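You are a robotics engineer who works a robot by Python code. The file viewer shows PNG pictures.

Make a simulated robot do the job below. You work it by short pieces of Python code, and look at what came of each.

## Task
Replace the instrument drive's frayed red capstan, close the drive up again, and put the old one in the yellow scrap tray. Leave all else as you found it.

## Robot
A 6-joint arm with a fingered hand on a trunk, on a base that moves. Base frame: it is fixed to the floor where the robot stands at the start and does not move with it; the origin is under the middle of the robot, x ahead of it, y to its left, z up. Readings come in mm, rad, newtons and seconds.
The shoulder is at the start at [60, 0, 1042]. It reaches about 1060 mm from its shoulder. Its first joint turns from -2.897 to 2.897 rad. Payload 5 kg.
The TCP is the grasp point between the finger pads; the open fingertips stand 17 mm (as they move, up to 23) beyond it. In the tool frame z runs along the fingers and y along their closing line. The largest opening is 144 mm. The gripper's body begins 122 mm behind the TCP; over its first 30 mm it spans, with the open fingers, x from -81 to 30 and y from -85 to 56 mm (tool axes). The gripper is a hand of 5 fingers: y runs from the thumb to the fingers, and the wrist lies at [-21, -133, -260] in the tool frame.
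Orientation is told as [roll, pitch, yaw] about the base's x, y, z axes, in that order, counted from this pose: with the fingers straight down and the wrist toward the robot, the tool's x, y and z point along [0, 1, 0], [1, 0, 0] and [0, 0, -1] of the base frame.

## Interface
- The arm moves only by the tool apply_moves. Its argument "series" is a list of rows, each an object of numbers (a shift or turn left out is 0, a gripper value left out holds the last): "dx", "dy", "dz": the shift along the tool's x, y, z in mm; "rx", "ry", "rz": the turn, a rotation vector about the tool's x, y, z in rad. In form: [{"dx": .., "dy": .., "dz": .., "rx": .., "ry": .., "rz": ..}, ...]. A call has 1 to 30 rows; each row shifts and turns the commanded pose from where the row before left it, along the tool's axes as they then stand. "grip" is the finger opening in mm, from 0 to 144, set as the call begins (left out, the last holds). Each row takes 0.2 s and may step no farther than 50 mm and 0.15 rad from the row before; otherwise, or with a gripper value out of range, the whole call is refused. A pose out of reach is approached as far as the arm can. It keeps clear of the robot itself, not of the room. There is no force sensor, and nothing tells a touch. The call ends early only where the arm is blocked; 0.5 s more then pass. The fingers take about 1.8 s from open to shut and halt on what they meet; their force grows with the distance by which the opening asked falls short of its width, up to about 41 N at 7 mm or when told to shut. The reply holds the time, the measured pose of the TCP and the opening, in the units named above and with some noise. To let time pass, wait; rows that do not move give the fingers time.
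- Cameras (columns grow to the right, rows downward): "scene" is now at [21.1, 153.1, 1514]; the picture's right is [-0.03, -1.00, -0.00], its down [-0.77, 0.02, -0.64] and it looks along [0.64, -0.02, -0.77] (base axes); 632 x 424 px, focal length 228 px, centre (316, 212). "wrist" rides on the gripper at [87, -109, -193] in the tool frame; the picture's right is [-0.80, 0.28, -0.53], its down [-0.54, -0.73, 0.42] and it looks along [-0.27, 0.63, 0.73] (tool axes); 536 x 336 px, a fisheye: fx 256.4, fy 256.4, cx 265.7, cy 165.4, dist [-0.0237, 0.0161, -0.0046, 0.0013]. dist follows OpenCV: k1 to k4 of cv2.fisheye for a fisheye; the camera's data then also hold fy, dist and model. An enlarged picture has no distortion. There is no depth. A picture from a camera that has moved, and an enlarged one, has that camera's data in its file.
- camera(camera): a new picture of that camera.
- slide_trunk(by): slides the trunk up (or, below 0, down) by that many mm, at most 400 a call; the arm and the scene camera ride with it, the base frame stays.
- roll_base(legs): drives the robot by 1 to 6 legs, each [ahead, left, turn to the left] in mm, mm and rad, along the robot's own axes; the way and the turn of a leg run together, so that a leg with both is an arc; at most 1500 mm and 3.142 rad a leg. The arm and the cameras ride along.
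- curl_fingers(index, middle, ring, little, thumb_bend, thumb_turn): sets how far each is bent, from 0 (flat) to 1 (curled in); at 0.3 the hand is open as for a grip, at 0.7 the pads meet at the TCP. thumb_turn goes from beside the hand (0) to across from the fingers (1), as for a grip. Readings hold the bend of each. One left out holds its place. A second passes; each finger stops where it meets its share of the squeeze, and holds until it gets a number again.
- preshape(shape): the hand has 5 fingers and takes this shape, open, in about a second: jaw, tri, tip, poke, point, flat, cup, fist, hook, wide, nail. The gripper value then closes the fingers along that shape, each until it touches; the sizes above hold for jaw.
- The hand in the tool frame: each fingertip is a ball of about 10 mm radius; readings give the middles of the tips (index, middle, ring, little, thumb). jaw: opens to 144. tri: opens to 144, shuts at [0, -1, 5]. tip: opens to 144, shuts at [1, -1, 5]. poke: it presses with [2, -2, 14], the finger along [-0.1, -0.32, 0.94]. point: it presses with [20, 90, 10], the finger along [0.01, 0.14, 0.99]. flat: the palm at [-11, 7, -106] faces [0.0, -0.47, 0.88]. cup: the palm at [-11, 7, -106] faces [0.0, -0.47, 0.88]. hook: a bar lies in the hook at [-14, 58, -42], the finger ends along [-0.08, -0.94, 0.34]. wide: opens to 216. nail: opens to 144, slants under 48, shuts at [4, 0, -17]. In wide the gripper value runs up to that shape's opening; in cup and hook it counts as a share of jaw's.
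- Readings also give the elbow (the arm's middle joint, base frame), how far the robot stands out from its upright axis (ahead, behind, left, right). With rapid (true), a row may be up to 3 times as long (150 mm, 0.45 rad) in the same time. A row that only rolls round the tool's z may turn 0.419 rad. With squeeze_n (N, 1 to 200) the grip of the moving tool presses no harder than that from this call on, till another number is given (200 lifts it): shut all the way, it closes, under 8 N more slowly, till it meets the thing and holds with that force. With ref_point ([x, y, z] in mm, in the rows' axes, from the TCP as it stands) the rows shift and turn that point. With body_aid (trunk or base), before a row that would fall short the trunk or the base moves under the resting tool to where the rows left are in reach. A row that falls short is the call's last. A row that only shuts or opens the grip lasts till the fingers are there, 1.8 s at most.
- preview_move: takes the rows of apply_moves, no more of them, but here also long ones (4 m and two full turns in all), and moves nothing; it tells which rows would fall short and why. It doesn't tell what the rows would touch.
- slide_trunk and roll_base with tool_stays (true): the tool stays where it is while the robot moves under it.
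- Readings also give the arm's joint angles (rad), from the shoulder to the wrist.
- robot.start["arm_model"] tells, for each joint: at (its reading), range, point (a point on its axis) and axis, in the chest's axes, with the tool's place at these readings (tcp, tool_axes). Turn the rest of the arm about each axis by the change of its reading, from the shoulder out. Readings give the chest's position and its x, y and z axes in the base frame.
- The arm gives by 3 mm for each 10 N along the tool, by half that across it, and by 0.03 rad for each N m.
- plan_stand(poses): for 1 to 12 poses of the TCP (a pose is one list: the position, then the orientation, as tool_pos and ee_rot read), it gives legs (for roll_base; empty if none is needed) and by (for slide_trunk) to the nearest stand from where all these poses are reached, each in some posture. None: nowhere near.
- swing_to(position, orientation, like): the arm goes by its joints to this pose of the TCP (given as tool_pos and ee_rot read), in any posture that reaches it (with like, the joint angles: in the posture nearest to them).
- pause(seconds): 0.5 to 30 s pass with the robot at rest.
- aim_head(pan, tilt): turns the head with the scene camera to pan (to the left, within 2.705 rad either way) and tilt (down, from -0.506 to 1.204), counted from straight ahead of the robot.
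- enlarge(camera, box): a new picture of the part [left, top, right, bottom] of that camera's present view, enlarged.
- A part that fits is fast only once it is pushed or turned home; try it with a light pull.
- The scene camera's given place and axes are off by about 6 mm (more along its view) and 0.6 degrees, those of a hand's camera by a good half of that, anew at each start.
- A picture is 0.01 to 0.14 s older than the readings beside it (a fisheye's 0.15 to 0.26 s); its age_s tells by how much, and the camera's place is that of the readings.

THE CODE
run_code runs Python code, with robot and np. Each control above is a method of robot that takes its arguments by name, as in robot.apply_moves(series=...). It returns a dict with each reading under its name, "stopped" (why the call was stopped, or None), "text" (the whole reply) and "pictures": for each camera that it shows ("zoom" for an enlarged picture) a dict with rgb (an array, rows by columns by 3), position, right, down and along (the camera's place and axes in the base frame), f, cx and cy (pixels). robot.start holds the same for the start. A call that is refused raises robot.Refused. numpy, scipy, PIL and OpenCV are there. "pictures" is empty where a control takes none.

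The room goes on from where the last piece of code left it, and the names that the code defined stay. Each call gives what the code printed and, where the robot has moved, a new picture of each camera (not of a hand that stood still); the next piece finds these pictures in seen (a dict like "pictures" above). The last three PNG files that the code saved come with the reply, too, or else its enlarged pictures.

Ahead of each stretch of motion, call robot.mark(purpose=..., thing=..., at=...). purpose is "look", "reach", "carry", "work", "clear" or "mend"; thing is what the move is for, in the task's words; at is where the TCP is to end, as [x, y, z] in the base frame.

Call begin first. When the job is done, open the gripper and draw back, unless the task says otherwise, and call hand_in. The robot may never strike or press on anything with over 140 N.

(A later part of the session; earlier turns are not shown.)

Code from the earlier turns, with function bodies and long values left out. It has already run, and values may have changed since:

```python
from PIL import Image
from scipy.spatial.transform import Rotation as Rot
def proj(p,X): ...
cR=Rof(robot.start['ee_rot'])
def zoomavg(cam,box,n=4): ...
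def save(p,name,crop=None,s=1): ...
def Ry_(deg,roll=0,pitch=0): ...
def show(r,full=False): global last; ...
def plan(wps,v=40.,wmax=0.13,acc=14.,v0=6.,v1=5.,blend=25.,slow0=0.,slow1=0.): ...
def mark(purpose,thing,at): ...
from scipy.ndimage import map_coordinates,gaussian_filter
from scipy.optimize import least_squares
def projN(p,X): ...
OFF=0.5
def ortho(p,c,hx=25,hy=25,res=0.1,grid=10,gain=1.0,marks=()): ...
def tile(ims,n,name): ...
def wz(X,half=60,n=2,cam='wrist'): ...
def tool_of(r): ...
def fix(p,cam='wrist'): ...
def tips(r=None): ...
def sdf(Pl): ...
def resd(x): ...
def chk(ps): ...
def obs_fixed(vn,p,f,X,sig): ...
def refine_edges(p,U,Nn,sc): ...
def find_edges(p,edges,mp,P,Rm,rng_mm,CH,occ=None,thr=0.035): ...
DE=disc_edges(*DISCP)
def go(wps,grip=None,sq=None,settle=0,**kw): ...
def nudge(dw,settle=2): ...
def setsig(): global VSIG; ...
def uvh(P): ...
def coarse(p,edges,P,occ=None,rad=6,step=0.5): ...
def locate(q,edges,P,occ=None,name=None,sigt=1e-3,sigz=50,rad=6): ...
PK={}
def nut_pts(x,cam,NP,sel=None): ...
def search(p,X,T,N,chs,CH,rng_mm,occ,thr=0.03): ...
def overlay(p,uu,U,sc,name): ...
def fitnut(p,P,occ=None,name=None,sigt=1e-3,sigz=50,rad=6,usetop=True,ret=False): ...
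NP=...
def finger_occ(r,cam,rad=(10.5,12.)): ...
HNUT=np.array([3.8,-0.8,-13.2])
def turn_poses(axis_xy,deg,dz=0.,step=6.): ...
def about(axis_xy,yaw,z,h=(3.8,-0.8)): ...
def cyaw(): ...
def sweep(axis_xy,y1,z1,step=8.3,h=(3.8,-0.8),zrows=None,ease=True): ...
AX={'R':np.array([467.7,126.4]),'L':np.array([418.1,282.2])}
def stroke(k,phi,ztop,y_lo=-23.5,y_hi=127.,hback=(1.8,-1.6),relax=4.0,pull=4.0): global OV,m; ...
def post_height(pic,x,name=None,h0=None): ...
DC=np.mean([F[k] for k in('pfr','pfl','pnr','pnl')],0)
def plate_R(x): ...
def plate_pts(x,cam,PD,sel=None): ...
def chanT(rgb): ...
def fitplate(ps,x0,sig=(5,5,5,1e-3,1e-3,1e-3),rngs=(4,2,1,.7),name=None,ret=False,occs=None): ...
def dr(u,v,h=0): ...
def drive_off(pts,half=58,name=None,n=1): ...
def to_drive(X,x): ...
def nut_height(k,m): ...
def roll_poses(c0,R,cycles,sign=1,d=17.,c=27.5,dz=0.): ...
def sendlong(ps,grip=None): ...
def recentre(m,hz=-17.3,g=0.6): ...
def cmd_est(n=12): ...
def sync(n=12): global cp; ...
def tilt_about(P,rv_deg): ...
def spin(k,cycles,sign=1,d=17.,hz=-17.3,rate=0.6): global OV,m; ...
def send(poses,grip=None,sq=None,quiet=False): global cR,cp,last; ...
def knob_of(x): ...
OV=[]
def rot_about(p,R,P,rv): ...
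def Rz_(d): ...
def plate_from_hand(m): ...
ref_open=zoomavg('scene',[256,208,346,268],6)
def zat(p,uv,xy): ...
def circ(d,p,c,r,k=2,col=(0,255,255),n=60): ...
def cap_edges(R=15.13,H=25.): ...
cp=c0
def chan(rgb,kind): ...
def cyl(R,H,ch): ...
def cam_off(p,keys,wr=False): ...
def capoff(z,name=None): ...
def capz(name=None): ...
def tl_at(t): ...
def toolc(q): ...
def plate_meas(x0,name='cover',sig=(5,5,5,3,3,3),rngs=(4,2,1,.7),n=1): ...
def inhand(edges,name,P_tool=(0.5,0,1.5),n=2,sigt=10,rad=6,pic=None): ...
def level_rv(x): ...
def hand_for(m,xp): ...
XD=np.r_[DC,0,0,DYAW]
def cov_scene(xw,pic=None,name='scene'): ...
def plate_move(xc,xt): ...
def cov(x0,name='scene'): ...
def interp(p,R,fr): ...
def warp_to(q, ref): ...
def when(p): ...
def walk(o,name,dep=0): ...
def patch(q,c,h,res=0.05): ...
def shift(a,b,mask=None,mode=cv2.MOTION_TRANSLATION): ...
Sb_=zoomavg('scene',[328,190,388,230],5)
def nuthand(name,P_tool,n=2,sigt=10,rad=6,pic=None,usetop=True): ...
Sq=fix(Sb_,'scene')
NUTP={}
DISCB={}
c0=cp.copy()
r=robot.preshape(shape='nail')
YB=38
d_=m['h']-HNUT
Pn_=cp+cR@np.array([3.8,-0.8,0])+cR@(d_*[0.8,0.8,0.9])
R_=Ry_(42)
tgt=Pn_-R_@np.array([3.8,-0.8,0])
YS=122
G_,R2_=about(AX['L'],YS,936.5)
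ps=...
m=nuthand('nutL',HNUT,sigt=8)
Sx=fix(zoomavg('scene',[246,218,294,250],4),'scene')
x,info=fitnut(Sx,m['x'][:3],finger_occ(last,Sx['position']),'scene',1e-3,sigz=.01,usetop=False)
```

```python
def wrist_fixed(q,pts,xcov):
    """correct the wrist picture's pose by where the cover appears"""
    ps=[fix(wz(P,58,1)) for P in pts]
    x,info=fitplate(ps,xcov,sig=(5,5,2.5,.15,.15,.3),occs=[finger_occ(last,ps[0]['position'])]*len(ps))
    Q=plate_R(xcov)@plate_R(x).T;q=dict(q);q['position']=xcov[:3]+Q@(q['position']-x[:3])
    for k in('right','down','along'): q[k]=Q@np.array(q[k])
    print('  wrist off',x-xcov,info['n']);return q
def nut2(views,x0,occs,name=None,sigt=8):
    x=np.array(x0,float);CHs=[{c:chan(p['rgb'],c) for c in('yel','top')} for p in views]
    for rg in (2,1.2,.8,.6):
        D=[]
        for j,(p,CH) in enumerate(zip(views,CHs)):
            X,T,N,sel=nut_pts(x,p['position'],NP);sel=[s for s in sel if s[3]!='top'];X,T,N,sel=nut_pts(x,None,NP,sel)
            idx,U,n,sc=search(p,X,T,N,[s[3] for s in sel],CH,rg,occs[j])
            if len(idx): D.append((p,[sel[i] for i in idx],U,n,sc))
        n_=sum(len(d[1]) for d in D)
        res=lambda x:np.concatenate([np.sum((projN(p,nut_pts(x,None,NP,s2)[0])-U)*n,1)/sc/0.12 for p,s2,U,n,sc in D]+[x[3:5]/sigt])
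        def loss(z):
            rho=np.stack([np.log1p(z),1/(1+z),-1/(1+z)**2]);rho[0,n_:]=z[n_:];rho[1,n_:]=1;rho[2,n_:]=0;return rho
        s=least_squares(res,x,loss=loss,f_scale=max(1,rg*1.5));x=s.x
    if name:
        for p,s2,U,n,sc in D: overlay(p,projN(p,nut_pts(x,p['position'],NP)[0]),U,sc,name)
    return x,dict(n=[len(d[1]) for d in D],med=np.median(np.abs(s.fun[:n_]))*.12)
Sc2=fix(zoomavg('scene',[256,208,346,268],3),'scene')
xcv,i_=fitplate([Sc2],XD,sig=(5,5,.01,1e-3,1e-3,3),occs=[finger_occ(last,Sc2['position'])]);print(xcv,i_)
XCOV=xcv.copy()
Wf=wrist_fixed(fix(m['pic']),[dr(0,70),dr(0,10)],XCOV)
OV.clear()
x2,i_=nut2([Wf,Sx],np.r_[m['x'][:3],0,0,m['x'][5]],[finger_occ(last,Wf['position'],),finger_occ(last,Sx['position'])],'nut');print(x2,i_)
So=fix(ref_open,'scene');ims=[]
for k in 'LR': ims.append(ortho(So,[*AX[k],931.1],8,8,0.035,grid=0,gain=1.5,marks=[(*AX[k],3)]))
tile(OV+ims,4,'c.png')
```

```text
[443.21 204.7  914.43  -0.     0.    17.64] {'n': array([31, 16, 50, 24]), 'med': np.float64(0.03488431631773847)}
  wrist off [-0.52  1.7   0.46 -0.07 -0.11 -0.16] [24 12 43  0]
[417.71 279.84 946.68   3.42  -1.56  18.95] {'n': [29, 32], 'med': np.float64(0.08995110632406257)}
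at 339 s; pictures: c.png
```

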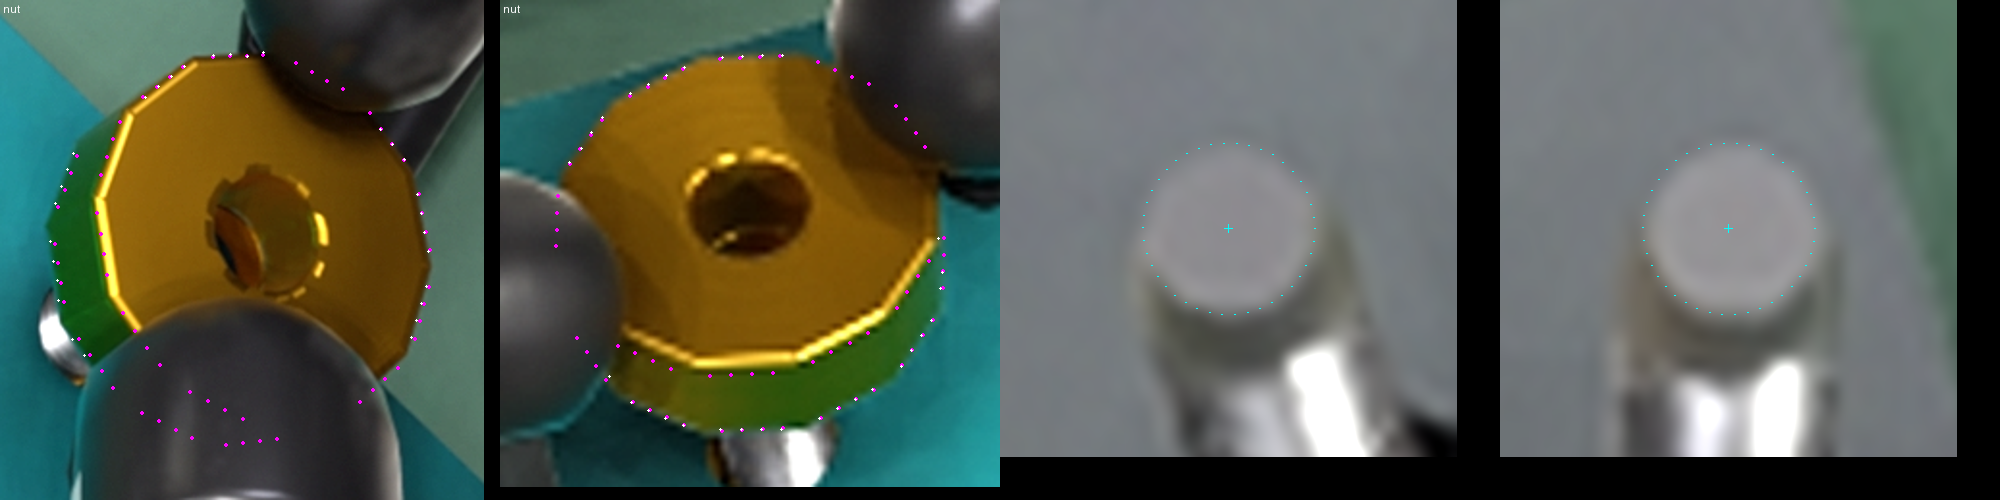

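```python
def ridge_pts(x,cam,sel=None,RR=13.75,zz=-0.3):
    Rm=Rot.from_rotvec(np.radians([x[3],x[4],0])).as_matrix()
    if sel is None:
        v=Rm.T@(x[:3]-cam);sel=[]
        for k in range(12):
            a=np.radians(x[5]+30*k+15);n=np.array([np.cos(a),np.sin(a),0])
            if (v+n*13.5)@n/np.linalg.norm(v)<-0.1: sel+=[(k,t) for t in(.2,.35,.5,.65,.8)]
    k=np.array([s[0] for s in sel]);t=np.array([s[1] for s in sel])[:,None];a=np.radians(x[5]+30*k);c=lambda a:np.stack([np.cos(a),np.sin(a),0*a],-1)
    A_,B_=RR*c(a),RR*c(a+np.pi/6);X=A_*(1-t)+B_*t;X[:,2]=zz
    return x[:3]+X@Rm.T,((B_-A_)/np.linalg.norm(B_-A_,axis=1)[:,None])@Rm.T,c(a+np.pi/12)@Rm.T,sel
def ridge_find(p,x,rg,occ):
    X,T,N,sel=ridge_pts(x,p['position']);u=projN(p,X);t=projN(p,X+.1*T)-u;t/=np.linalg.norm(t,axis=1)[:,None];n=np.stack([t[:,1],-t[:,0]],-1)
    sc=p['f']/((X.mean(0)-p['position'])@p['along']);s=np.arange(-rg*sc-2,rg*sc+2.01,.25);L=p['rgb'][...,:2].astype(float).sum(2);out=[]
    for i in range(len(X)):
        if occ and occ(X[i]): continue
        uv=u[i]+s[:,None]*n[i]-OFF;pr=np.mean([map_coordinates(L,[uv[:,1]+d*t[i,1],uv[:,0]+d*t[i,0]],order=3) for d in(-1.5,0,1.5)],0)
        j=np.argmax(pr)
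        if 4<j<len(s)-5 and pr[j]>max(pr[0],pr[-1])*1.18+10: out.append((sel[i],u[i]+s[j]*n[i],n[i]))
    return [o[0] for o in out],np.array([o[1] for o in out]),np.array([o[2] for o in out]),sc
def nut2(views,x0,occs,name=None,sigt=8,sigz=50,NPx=None,RR=13.75):
    NPx=NP if NPx is None else NPx
    x=np.array(x0,float);CHs=[{c:chan(p['rgb'],c) for c in('yel','top')} for p in views]
    for rg in (2,1.2,.8,.6):
        D=[];E=[]
        for j,(p,CH) in enumerate(zip(views,CHs)):
            X,T,N,sel=nut_pts(x,p['position'],NPx);sel=[s for s in sel if s[3]!='top'];X,T,N,sel=nut_pts(x,None,NPx,sel)
            idx,U,n,sc=search(p,X,T,N,[s[3] for s in sel],CH,rg,occs[j])
            if len(idx): D.append((p,[sel[i] for i in idx],U,n,sc))
            s2,U,n,sc=ridge_find(p,x,max(rg,.8),occs[j])
            if len(s2): E.append((p,s2,U,n,sc))
        n_=sum(len(d[1]) for d in D+E)
        res=lambda x:np.concatenate([np.sum((projN(p,nut_pts(x,None,NPx,s2)[0])-U)*n,1)/sc/0.12 for p,s2,U,n,sc in D]+[np.sum((projN(p,ridge_pts(x,None,s2,RR)[0])-U)*n,1)/sc/0.1 for p,s2,U,n,sc in E]+[x[3:5]/sigt,[(x[2]-x0[2])/sigz]])
        def loss(z):
            rho=np.stack([np.log1p(z),1/(1+z),-1/(1+z)**2]);rho[0,n_:]=z[n_:];rho[1,n_:]=1;rho[2,n_:]=0;return rho
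        s=least_squares(res,x,loss=loss,f_scale=max(1,rg*1.5));x=s.x
    if name:
        for p,s2,U,n,sc in D: overlay(p,np.vstack([projN(p,nut_pts(x,p['position'],NPx)[0]),projN(p,ridge_pts(x,p['position'],None,RR)[0])]),np.vstack([U]+[e[2] for e in E if e[0] is p]),sc,name)
    return x,dict(n=[len(d[1]) for d in D+E],med=round(np.median(np.abs(s.fun[:n_]))*.12,3))
OV.clear()
for H in (8.08,8.6):
  for RR in (13.6,13.85):
    NPx=np.array([14.,H,-.37])
    print(H,RR,'board R',*nut2([Sq],NUTP['R'],[None],sigz=.01,NPx=NPx,RR=RR),'| L',*nut2([Sq],NUTP['L'],[None],sigz=.01,NPx=NPx,RR=RR))
    print('     now',*nut2([Wf,Sx],x2,[finger_occ(last,Wf['position'],),finger_occ(last,Sx['position'])],'nut' if RR==13.6 and H==8.08 else None,NPx=NPx,RR=RR))
    print('     wrist only',*nut2([Wf],x2,[finger_occ(last,Wf['position'],)],NPx=NPx,RR=RR),'scene only',*nut2([Sx],x2,[finger_occ(last,Sx['position'],)],NPx=NPx,RR=RR,sigz=.3))
tile(OV,2,'c.png')
```

```text
8.08 13.6 board R [599.82 -74.39 872.9   -0.29   0.72  -1.63] {'n': [46, 12], 'med': np.float64(0.069)} | L [ 615.53 -111.05  872.9    -0.89    0.83   -2.7 ] {'n': [47, 10], 'med': np.float64(0.078)}
     now [417.71 279.38 947.15   4.25   0.58  19.48] {'n': [27, 30, 12, 20], 'med': np.float64(0.12)}
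     wrist only [417.71 278.63 947.97   4.24   1.55  20.16] {'n': [28, 12], 'med': np.float64(0.038)} scene only [418.05 279.68 946.7    4.95   0.59  20.77] {'n': [31, 20], 'med': np.float64(0.057)}
8.08 13.85 board R [599.97 -74.39 872.9   -0.63   1.55  -2.16] {'n': [47, 12], 'med': np.float64(0.099)} | L [ 615.65 -111.07  872.9    -0.84    1.48   -2.93] {'n': [47, 10], 'med': np.float64(0.1)}
     now [417.82 279.42 947.23   3.9    1.44  19.41] {'n': [27, 30, 12, 20], 'med': np.float64(0.13)}
     wrist only [417.87 278.18 948.61   3.83   3.5   20.98] {'n': [28, 17], 'med': np.float64(0.064)} scene only [418.2  279.68 946.71   4.65   1.36  20.34] {'n': [30, 20], 'med': np.float64(0.077)}
8.6 13.6 board R [599.89 -74.45 872.9    0.17   0.8   -1.94] {'n': [46, 12], 'med': np.float64(0.054)} | L [ 615.6  -111.11  872.9    -0.42    0.87   -2.91] {'n': [47, 10], 'med': np.float64(0.048)}
     now [417.75 279.41 947.15   4.28   0.39  19.63] {'n': [28, 32, 12, 20], 'med': np.float64(0.109)}
     wrist only [417.73 280.   946.2    4.79   0.38  19.8 ] {'n': [28, 12], 'med': np.float64(0.036)} scene only [418.15 279.78 946.59   5.52   0.64  20.21] {'n': [33, 20], 'med': np.float64(0.061)}
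8.6 13.85 board R [599.99 -74.44 872.9   -0.39   1.52  -2.28] {'n': [47, 12], 'med': np.float64(0.081)} | L [ 615.69 -111.13  872.9    -0.52    1.46   -2.58] {'n': [47, 10], 'med': np.float64(0.061)}
     now [417.84 279.43 947.23   3.76   1.32  19.45] {'n': [28, 32, 12, 20], 'med': np.float64(0.104)}
     wrist only [417.83 279.64 946.8    4.09   1.78  20.33] {'n': [28, 12], 'med': np.float64(0.047)} scene only [418.22 279.85 946.64   4.79   1.39  20.89] {'n': [32, 20], 'med': np.float64(0.075)}
at 339 s; pictures: c.png
```

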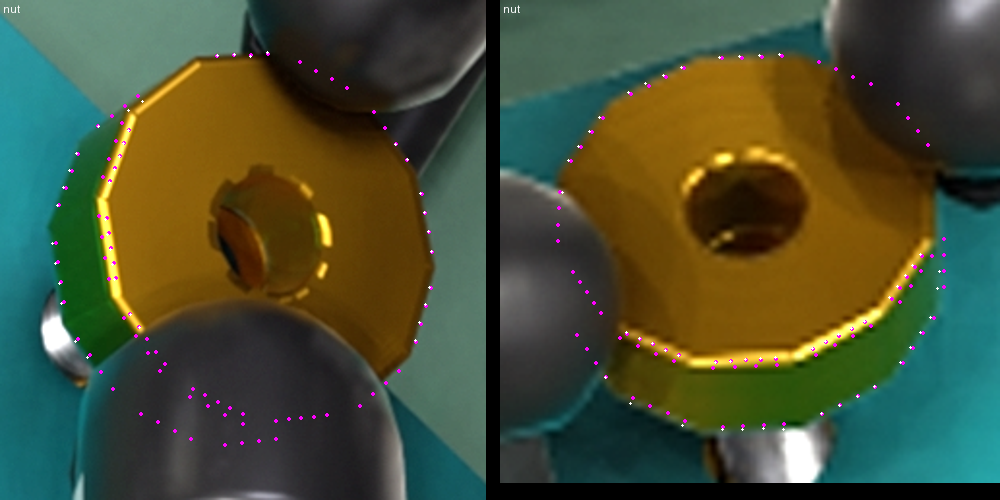

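```python
NPX=np.array([14.,8.6,-.37])
def part_move(xc,P,tilt_gain=1.0):
    Q=Rot.from_rotvec(-tilt_gain*np.radians([xc[3],xc[4],0])).as_matrix();return np.array(P)+Q@(cp-xc[:3]),Q@cR
def nutmeas(k,x0,name='nut',box=None):
    sg=1 if k=='L' else -1
    p=wz(np.array(x0[:3])+[0,0,-4],42,2);Wf=wrist_fixed(fix(p),[dr(0,sg*70),dr(0,sg*10)],XCOV)
    u,v=proj(fix(robot.camera(camera='scene')['pictures']['scene'],'scene'),x0[:3]);u,v=int(round(u)),int(round(v))
    Sx=fix(zoomavg('scene',[u-24,v-14,u+24,v+18],3),'scene')
    ow,os_=finger_occ(last,Wf['position']),finger_occ(last,Sx['position'])
    xw,i_=fitnut(Wf,x0[:3],ow,None,1e-3,sigz=1.5,rad=4)
    xw,iw=nut2([Wf],xw,[ow],None,NPx=NPX,RR=13.55,sigz=3);print('  wrist',xw,iw)
    try: x,i_=nut2([Wf,Sx],xw,[ow,os_],name,NPx=NPX,RR=13.55,sigz=3)
    except Exception as e: x,i_=xw,iw
    tp,tR=toolc(fix(p));h=tR.T@(nut2([fix(p)],fitnut(fix(p),x0[:3],ow,None,1e-3,sigz=1.5,rad=4)[0],[ow],None,NPx=NPX,RR=13.55,sigz=3)[0][:3]-tp)
    print(name,x,'off',x[:2]-AX[k],'top over cover %.2f'%(x[2]-DC[2]),'in hand',h,i_)
    save(Sx,'b.png',s=1.5);save(p,'a.png');return dict(x=x,xw=xw,h=h,pic=p,W=Wf,S=Sx)
xn_=np.array([417.9,279.7,946.7,4.7,-0.1,20])
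p_,R_=part_move(xn_,[*AX['L'],946.5])
send(interp(p_,R_,(.4,.8,1,1,1)));tips()
OV.clear();m=nutmeas('L',np.r_[AX['L'],946.5]);tile(OV,2,'c.png')
```

```text
t=340.0 pos=[420.2 286.2 935. ] cmd=[421.12 286.51 935.91] err=[-0.92 -0.31 -0.91] yaw=122.0 rerr=[ 0.12  0.14 -0.  ] open=15.6 stopped=None
index [408.45 299.65 948.61] thumb [430.87 265.72 953.56] mid [419.66 282.68 951.09] | tool [  3.5  16.7 -14.6] [  2.6 -24.2 -16.9]
  wrist off [-0.97  1.37 -0.53  0.01 -0.08 -0.15] [23 13 43  0]
  wrist [419.09 282.04 945.42   0.67   0.13  19.23] {'n': [27, 12], 'med': np.float64(0.042)}
nut [419.09 281.59 946.52  -0.38   0.29  18.56] off [ 0.99 -0.61] top over cover 32.09 in hand [  2.8   -1.85 -10.28] {'n': [26, 32, 12, 22], 'med': np.float64(0.128)}
at 340 s; pictures: scene, wrist, b.png, a.png, c.png
```

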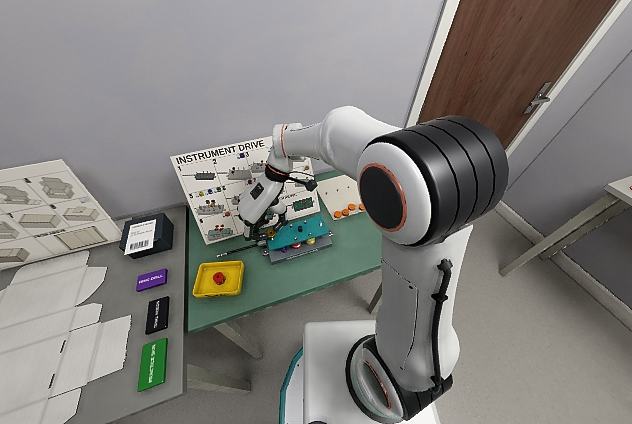

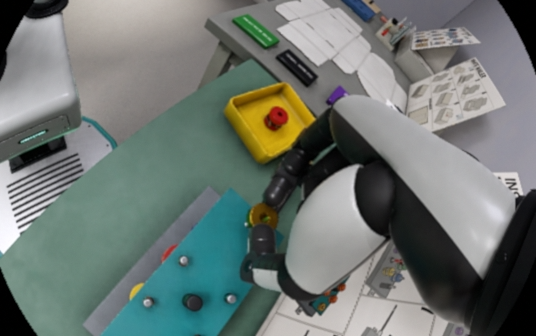

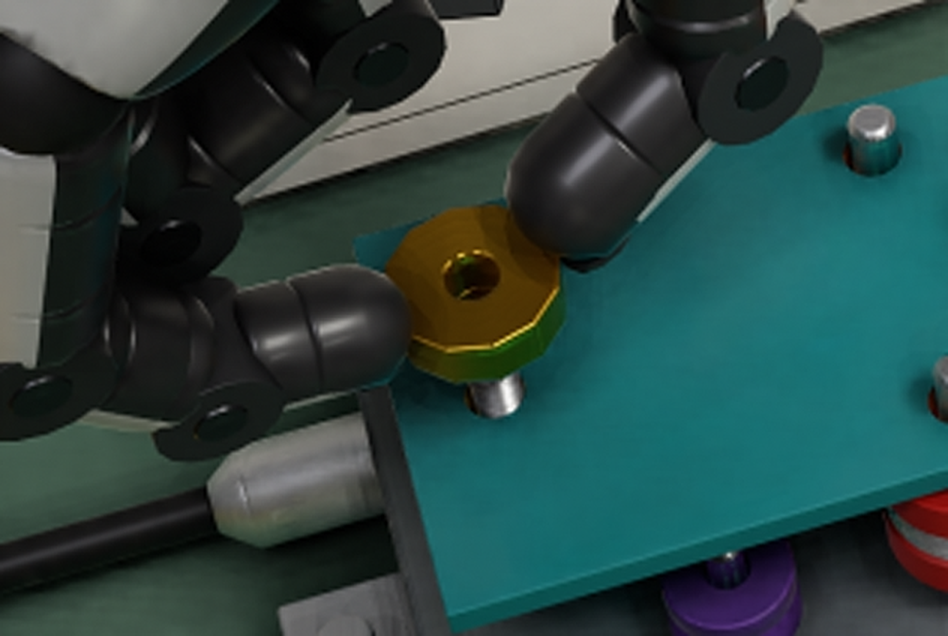

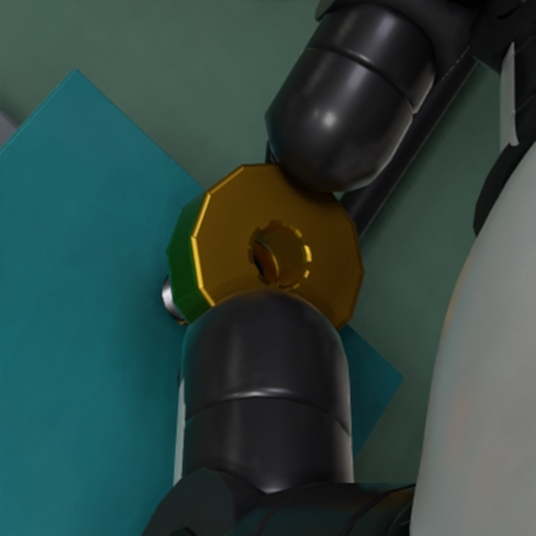

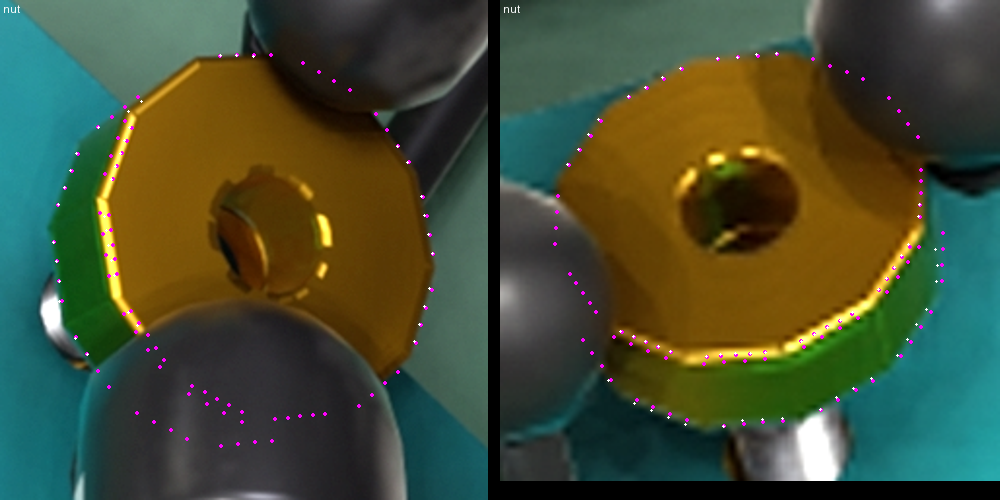

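```python
d_=np.array([-0.85,0.35,0])
send([(cp+d_+[0,0,-z],cR) for z in (0,1,2.5,4,6,8,10,12,13,13,13)]);tips()
OV.clear();m=nutmeas('L',np.r_[AX['L'],933.5]);tile(OV,2,'c.png')
```

```text
t=342.3 pos=[420.7 286.9 924.1] cmd=[420.25 286.8  922.94] err=[0.45 0.1  1.16] yaw=122.0 rerr=[ 0.12  0.14 -0.  ] open=15.2 stopped=None
index [407.85 301.59 938.12] thumb [430.23 267.11 942.51] mid [419.04 284.35 940.31] | tool [  3.8  18.3 -15.1] [  3.2 -23.  -16.8]
  wrist off [-0.66  1.88  0.78 -0.04 -0.05 -0.07] [22 14 41  0]
  wrist [417.98 282.97 931.99   0.67   0.21  16.13] {'n': [29, 12], 'med': np.float64(0.045)}
nut [417.95 282.06 933.88  -0.6    0.43  15.64] off [-0.15 -0.14] top over cover 19.45 in hand [ 3.15 -0.92 -9.34] {'n': [29, 33, 12, 22], 'med': np.float64(0.086)}
at 342 s; pictures: scene, wrist, b.png, a.png, c.png
```

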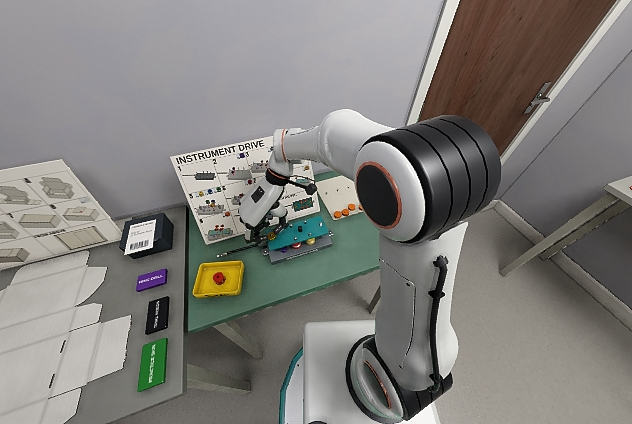

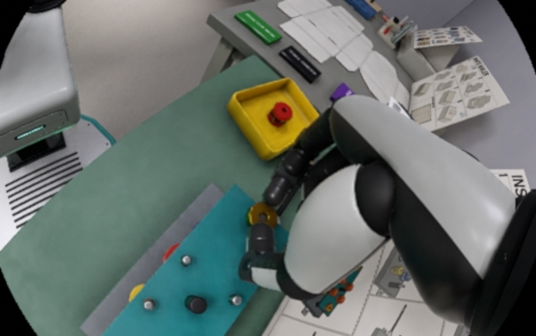

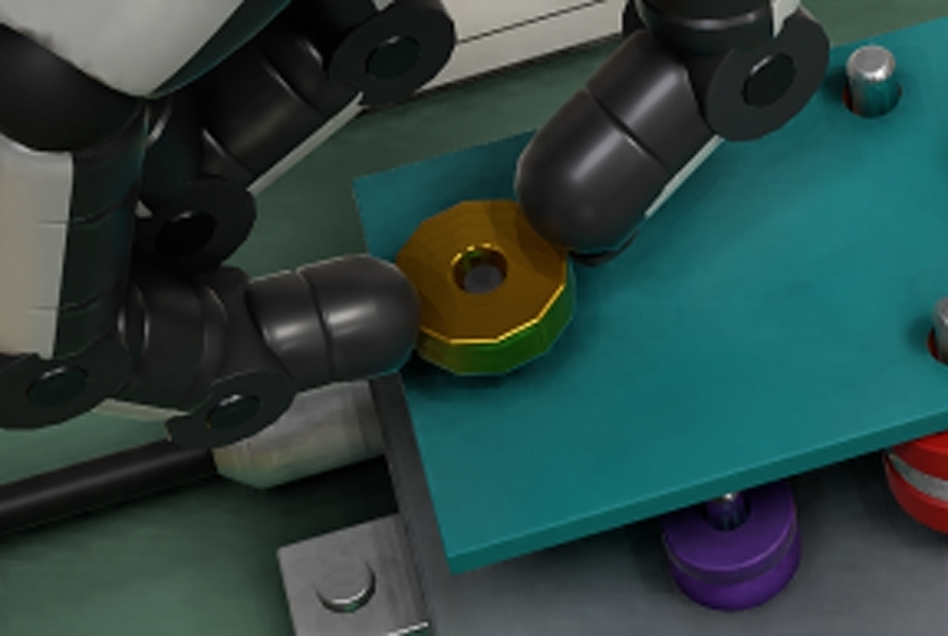

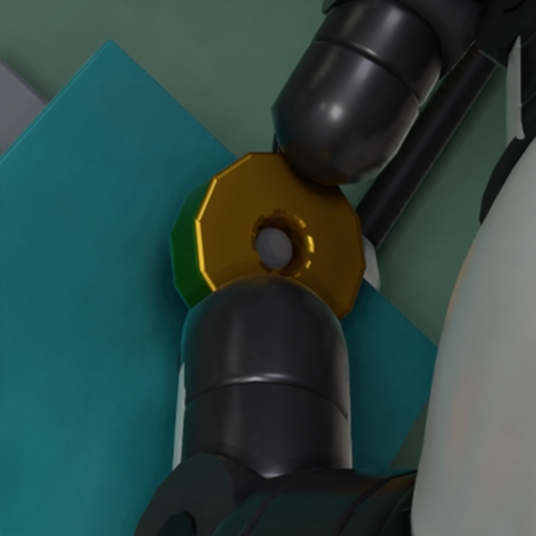

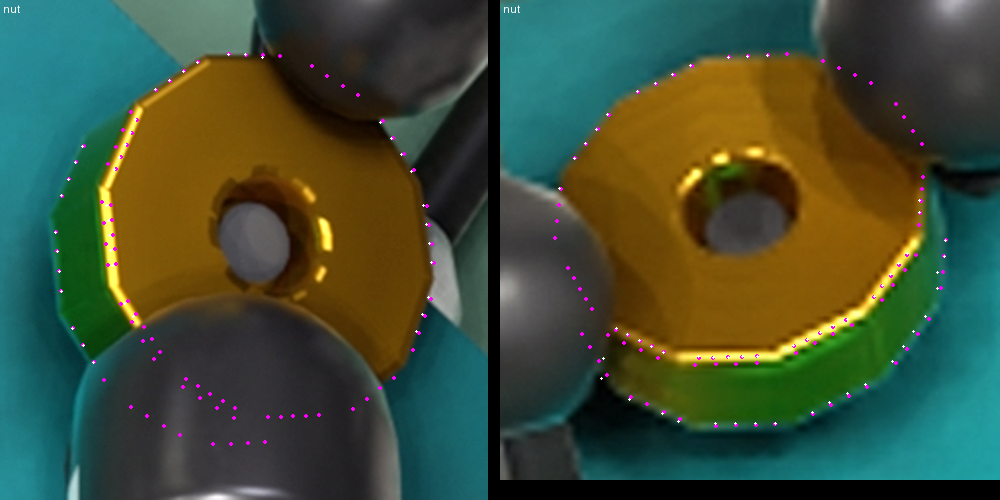

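```python
def turn_eased(axis_xy,deg,dz=0.,step=7.5):
    n=int(np.ceil(abs(deg)/step))+2;w=np.ones(n);w[0]=w[-1]=0.35;w[1]=w[-2]=0.7;ss=np.cumsum(w)/w.sum();c=np.r_[axis_xy,0]
    return [(c+Rz_(deg*s)@(cp-c)+[0,0,dz*s],Rz_(deg*s)@cR) for s in ss]
mark('work','left brass nut',about(AX['L'],32.6,915)[0])
ps=turn_eased(AX['L'],32.6-cyaw(),dz=-1.0);chk(ps)
send(ps+[ps[-1]]*2);tips()
OV.clear();m=nuthand('turned',m['h'],sigt=5);h_=nut_height('L',m);print('post',post_height(m['pic'],m['x'])[0])
save(m['pic'],'a.png');save(zoomavg('scene',[246,218,294,250],2),'b.png',s=1.5)
```

```text
rows 14 q4max 2.35 q6min 0.42 maxstep [0.04 0.04 0.   0.05 0.16 0.1  0.32] end [-0.59 -0.15  0.    2.35 -0.04  0.42 -0.13]
t=345.6 pos=[421.7 281.1 922.1] cmd=[422.75 280.07 921.94] err=[-1.05  1.03  0.16] yaw=32.6 rerr=[ 0.02 -0.06  0.02] open=16.0 stopped=None
index [436.27 294.12 936.08] thumb [402.02 271.41 940.55] mid [419.15 282.77 938.31] | tool [  3.8  18.3 -15.1] [  3.2 -23.  -16.8]
turned world [416.88 284.25 934.88   0.78   1.01  17.81] tool [  4.82  -2.21 -11.45] tcp by cam [420.38 281.39 923.1 ] n 39 med 0.039
  cover [-0.35  2.08  0.91 -0.09 -0.11 -0.29] [20 23 23  9] nut top over cover 17.67 (off axis 0.29)
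post -2.4835573577364585
at 346 s; pictures: scene, wrist, a.png, b.png
```

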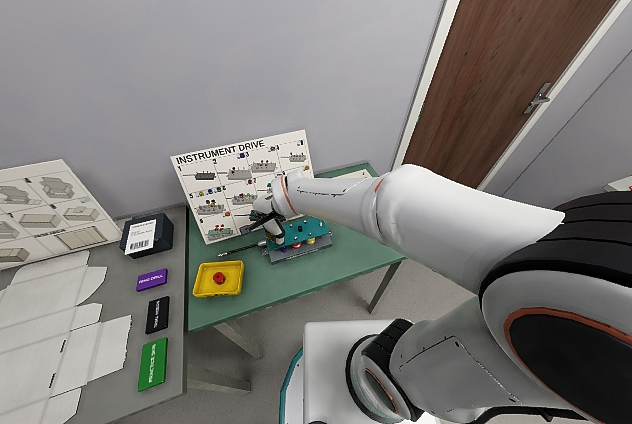

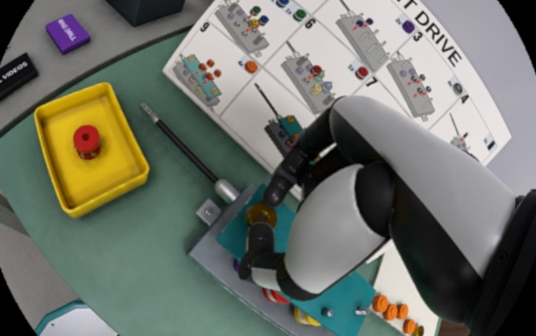

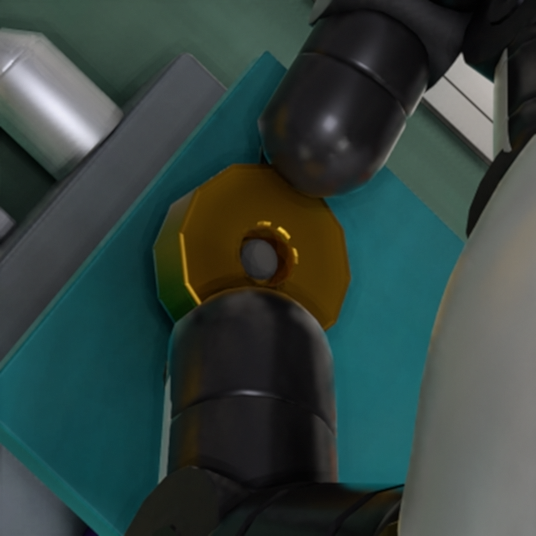

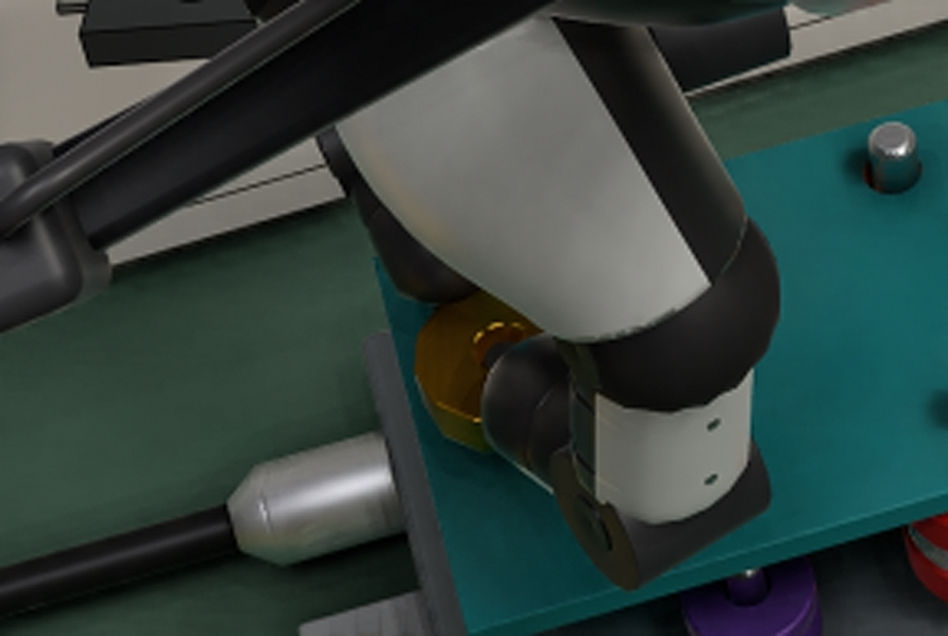

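```python
def to_drive(X,x): return XCOV[:3]+plate_R(XCOV)@(plate_R(x).T@(np.array(X[:3])-x[:3]))
p_,R_=about(AX['L'],32.6,917.6,h=(3.3,-0.8))
send([(cp+[0,0,0.7],cR)]+interp(p_,R_,(0.0,.4,.8,1,1,1)),grip=34);tips();sync()
OV.clear();m=nuthand('open',(3.3,-.8,-16),sigt=1e-3);print('post',post_height(m['pic'],m['x'])[0])
c0,cc=recentre(m,-16.5);print(c0-cp,cc)
ps=roll_poses(c0,cR,2,sign=-1,d=17.,c=cc,dz=-1.2);print(len(ps));chk(ps)
print(np.array([cR.T@(p-c0) for p,R in ps]).round(1)[:18].tolist())
save(m['pic'],'a.png')
```

```text
t=348.0 pos=[420.  279.2 917.4] cmd=[420.5  279.86 917.55] err=[-0.5  -0.66 -0.15] yaw=32.7 rerr=[-0.26  0.37  0.11] open=35.3 stopped=None
index [441.83 297.26 933.38] thumb [394.47 266.49 936.23] mid [418.15 281.87 934.8 ] | tool [  3.4  28.  -16.2] [  3.1 -28.5 -18.6]
  sync [-0.31 -0.35 -0.67]
open world [417.28 283.72 932.16   0.     0.    17.27] tool [  4.94   1.35 -14.77] tcp by cam [418.71 278.77 917.4 ] n 56 med 0.043
post -2.433410630585513
[ 0.43  1.12 -1.04] 28.25
33
rows 33 q4max 2.46 q6min 0.30 maxstep [0.04 0.1  0.   0.09 0.09 0.02 0.12] end [-0.63 -0.18  0.    2.42 -0.22  0.3   0.12]
[[9.5, 1.0, 0.0], [22.2, -3.0, 0.1], [21.2, -17.0, 0.1], [12.7, -15.5, 0.1], [6.4, -12.5, 0.2], [-0.0, -11.2, 0.2], [-6.4, -12.5, 0.3], [-12.7, -15.5, 0.3], [-21.2, -17.0, 0.3], [-21.2, 17.0, 0.4], [-12.7, 15.5, 0.4], [-6.4, 12.5, 0.4], [-0.0, 11.3, 0.5], [6.4, 12.5, 0.5], [12.7, 15.5, 0.5], [21.2, 17.0, 0.6], [21.2, -17.0, 0.6], [12.7, -15.5, 0.7]]
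at 348 s; pictures: scene, wrist, a.png
```

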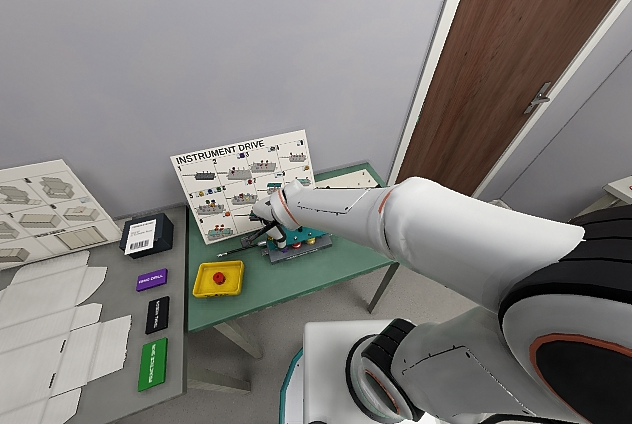

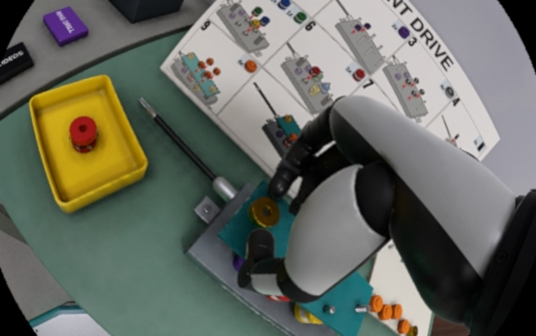

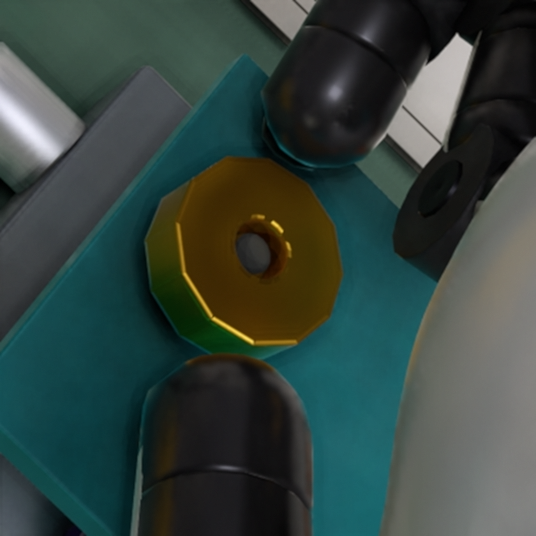

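```python
h_=spin('L',3,sign=-1,hz=-16.2,rate=0.65)
```

```text
t=358.4 pos=[420.  281.4 914.4] cmd=[420.66 280.64 914.08] err=[-0.66  0.76  0.32] yaw=32.7 rerr=[0.07 0.18 0.05] open=32.8 stopped=None
index [441.57 299.33 930.05] thumb [395.12 268.95 931.96] mid [418.34 284.14 931.01] | tool [  3.5  27.8 -15.7] [  3.  -27.7 -17.5]
  sync [-0.1  -0.03  0.37]
rolled world [419.05 284.87 930.54   0.     0.    14.08] tool [  3.22   1.15 -17.13] tcp by cam [419.77 281.56 913.4 ] n 58 med 0.049
  cover [ 1.81  2.52 -0.47 -0.14 -0.18 -0.11] [13 23 17 14] nut top over cover 16.02 (off axis 0.61)
  post -0.08703356299179177
at 358 s; pictures: scene, wrist, c.png
```

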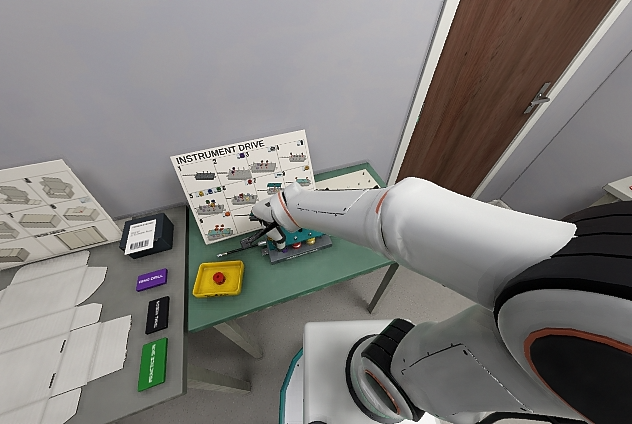

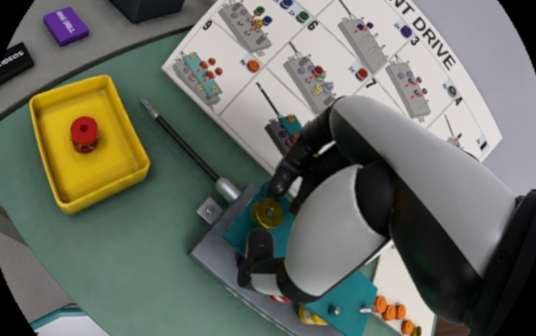

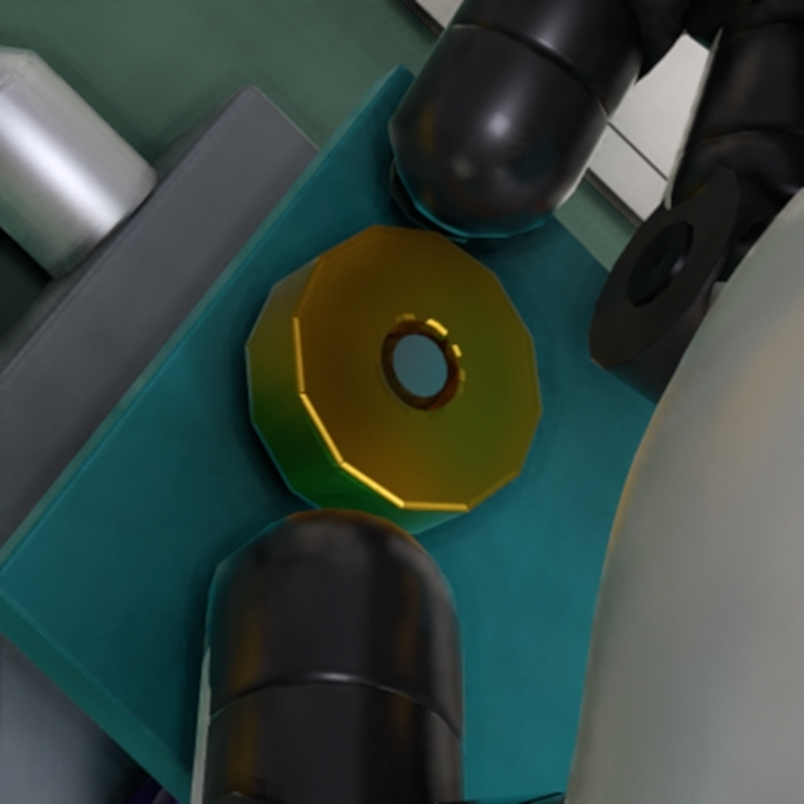

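```python
h_=spin('L',3,sign=-1,hz=m['h'][2]+0.0,rate=0.15)
```

```text
t=368.9 pos=[419.5 280.6 913.7] cmd=[421.31 280.73 914.05] err=[-1.81 -0.13 -0.35] yaw=32.7 rerr=[0.08 0.25 0.05] open=30.9 stopped=None
index [440.66 298.25 928.03] thumb [394.7  268.06 932.29] mid [417.68 283.16 930.16] | tool [  3.5  27.3 -14.4] [  2.9 -27.7 -18.5]
  sync [-0.03  0.13 -0.46]
rolled world [418.78 284.75 929.2    0.     0.     8.68] tool [  3.     0.63 -15.48] tcp by cam [419.8  281.91 913.71] n 58 med 0.045
  cover [ 1.72  2.44  0.23 -0.11 -0.2  -0.09] [14 23 18 13] nut top over cover 13.73 (off axis 0.58)
  post 2.343121723490981
at 369 s; pictures: scene, wrist, c.png
```

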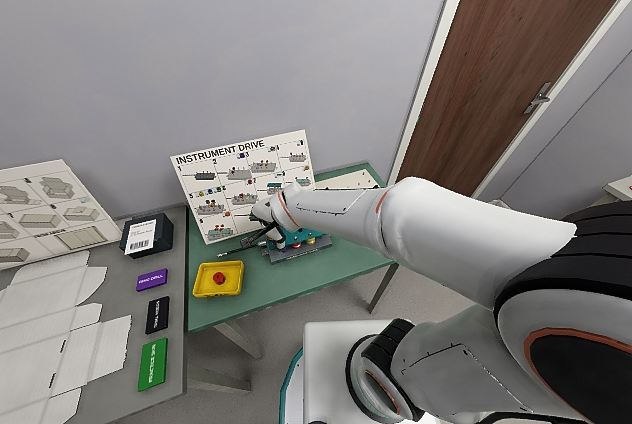

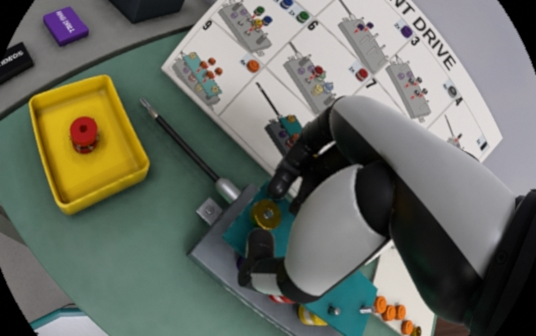

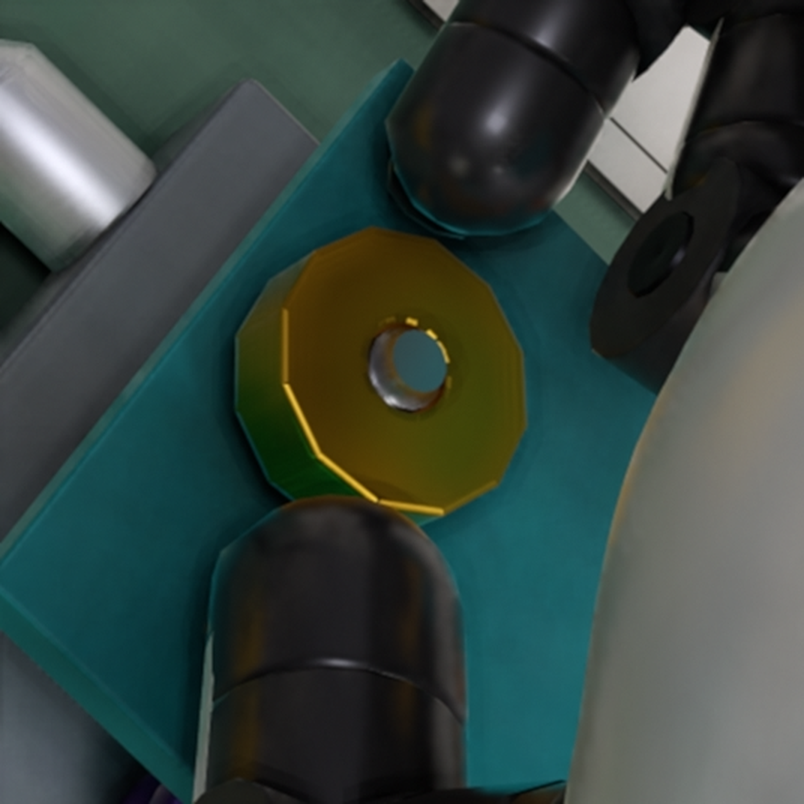

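```python
phi0=m['x'][5]
y0=phi0+15+2
d_=cR@np.array([m['h'][0]-3.8,m['h'][1]+0.8,0])*0.7
ctr=cp+cR@np.array([3.8,-0.8,0])+d_
R_=Ry_(y0);p_=ctr-R_@np.array([3.8,-0.8,0]);p_[2]=915.3
send(interp(p_,R_,(.5,1,1)),quiet=True)
send([(cp,cR)],grip=0,sq=24);tips()
OV.clear();m1=nuthand('pinched',HNUT,sigt=1e-3)
axl=(cp+cR@np.array([m1['h'][0],m1['h'][1],0]))[:2];print(axl,AX['L'])
ps=turn_eased((axl+AX['L'])/2,-42,dz=-0.2,step=5);chk(ps)
send(ps+[ps[-1]]*2);tips()
m=nuthand('turned',m1['h'],sigt=1e-3);print('post',post_height(m['pic'],m['x'])[0],'phi',phi0,m1['x'][5],m['x'][5])
tile([Image.fromarray(m1['pic']['rgb']),Image.fromarray(m['pic']['rgb'])],2,'a.png')
```

```text
t=371.1 pos=[421.7 279.9 915.7] cmd=[422.11 280.66 915.3 ] err=[-0.41 -0.76  0.4 ] yaw=25.9 rerr=[0.01 0.19 0.22] open=18.3 stopped=None
index [436.15 290.55 931.55] thumb [399.23 272.95 932.68] mid [417.69 281.75 932.12] | tool [  3.3  17.6 -15.9] [  3.6 -23.3 -16.9]
pinched world [418.74 284.35 929.51   0.     0.     8.86] tool [  5.65  -0.84 -13.42] tcp by cam [421.92 279.65 916.08] n 40 med 0.045
[418.9  285.38] [418.1 282.2]
rows 11 q4max 2.41 q6min 0.36 maxstep [0.03 0.02 0.   0.02 0.12 0.07 0.17] end [-0.92 -0.04  0.    2.28 -1.11  0.99  1.5 ]
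t=373.8 pos=[417.8 277.6 916.4] cmd=[419.04 279.03 915.1 ] err=[-1.24 -1.43  1.3 ] yaw=-16.3 rerr=[ 0.03 -0.27 -0.  ] open=18.2 stopped=None
index [436.18 277.6  932.08] thumb [396.38 287.59 933.21] mid [416.28 282.6  932.65] | tool [  5.2  17.7 -15.6] [  3.6 -23.3 -16.9]
turned world [417.91 285.82 929.9   -0.    -0.    31.13] tool [  5.43  -2.38 -14.45] tcp by cam [418.73 279.95 915.44] n 35 med 0.053
post 2.6383620769173604 phi 8.681311325795878 8.856624116567428 31.12580328862751
at 374 s; pictures: scene, wrist, a.png
```

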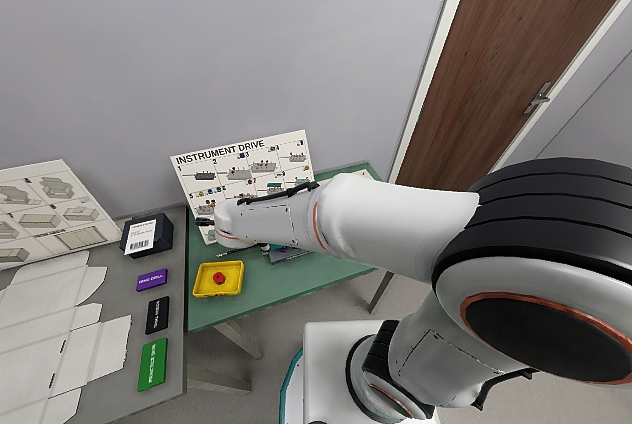

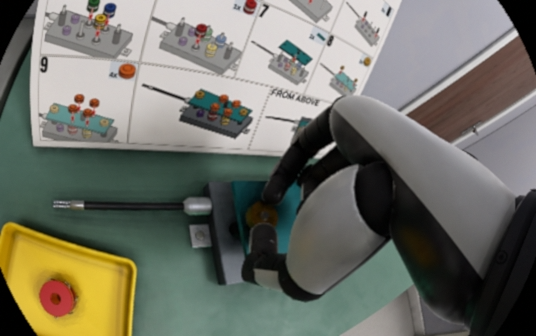

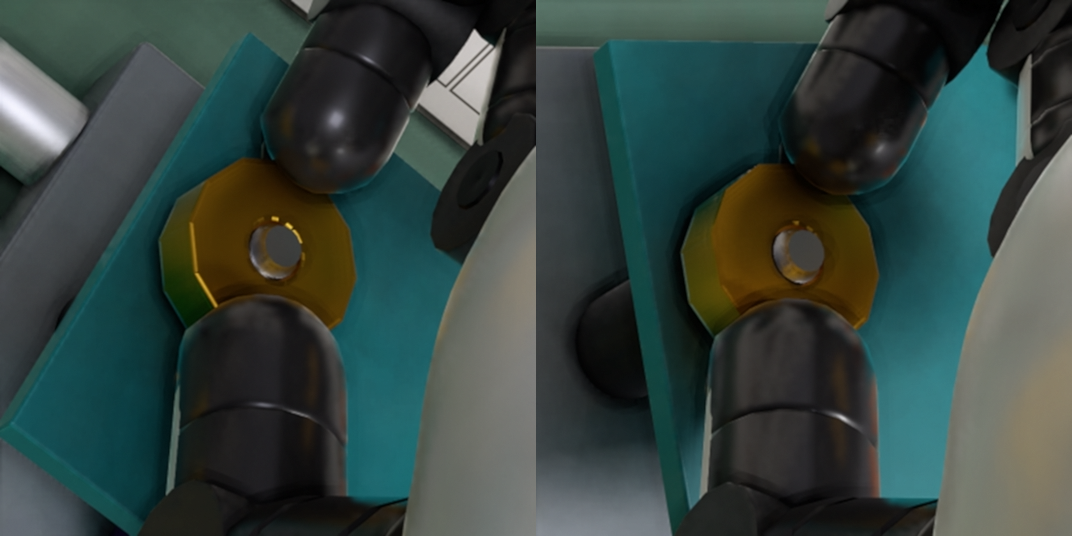

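```python
phi1=m['x'][5];m1=m
axl=(cp+cR@np.array([4.6,-1.4,0]))[:2];print(axl)
ps=turn_eased((axl+AX['L'])/2,-22,dz=-0.1,step=4);chk(ps)
send(ps+[ps[-1]]*2);tips()
m=nuthand('turned',m1['h'],sigt=1e-3);print('post',post_height(m['pic'],m['x'])[0],'phi',phi1,m['x'][5])
tile([Image.fromarray(m1['pic']['rgb']),Image.fromarray(m['pic']['rgb'])],2,'a.png')
```

```text
[418.99 283.84]
rows 8 q4max 2.28 q6min 0.99 maxstep [0.01 0.02 0.   0.02 0.   0.05 0.03] end [-0.96  0.09  0.    2.13 -1.1   1.3   1.68]
t=375.9 pos=[417.  278.8 916.9] cmd=[417.52 279.09 915.  ] err=[-0.52 -0.29  1.9 ] yaw=-38.0 rerr=[ 0.06 -0.    0.34] open=18.2 stopped=None
index [434.15 271.98 932.49] thumb [400.85 295.95 933.83] mid [417.5  283.97 933.16] | tool [  5.2  17.7 -15.6] [  3.6 -23.3 -16.9]
turned world [417.87 284.84 930.42   0.    -0.     6.92] tool [  6.43  -2.37 -14.23] tcp by cam [415.78 278.33 916.18] n 38 med 0.042
post 2.6885179324992805 phi 31.12580328862751 6.921477451763827
at 376 s; pictures: scene, wrist, a.png
```

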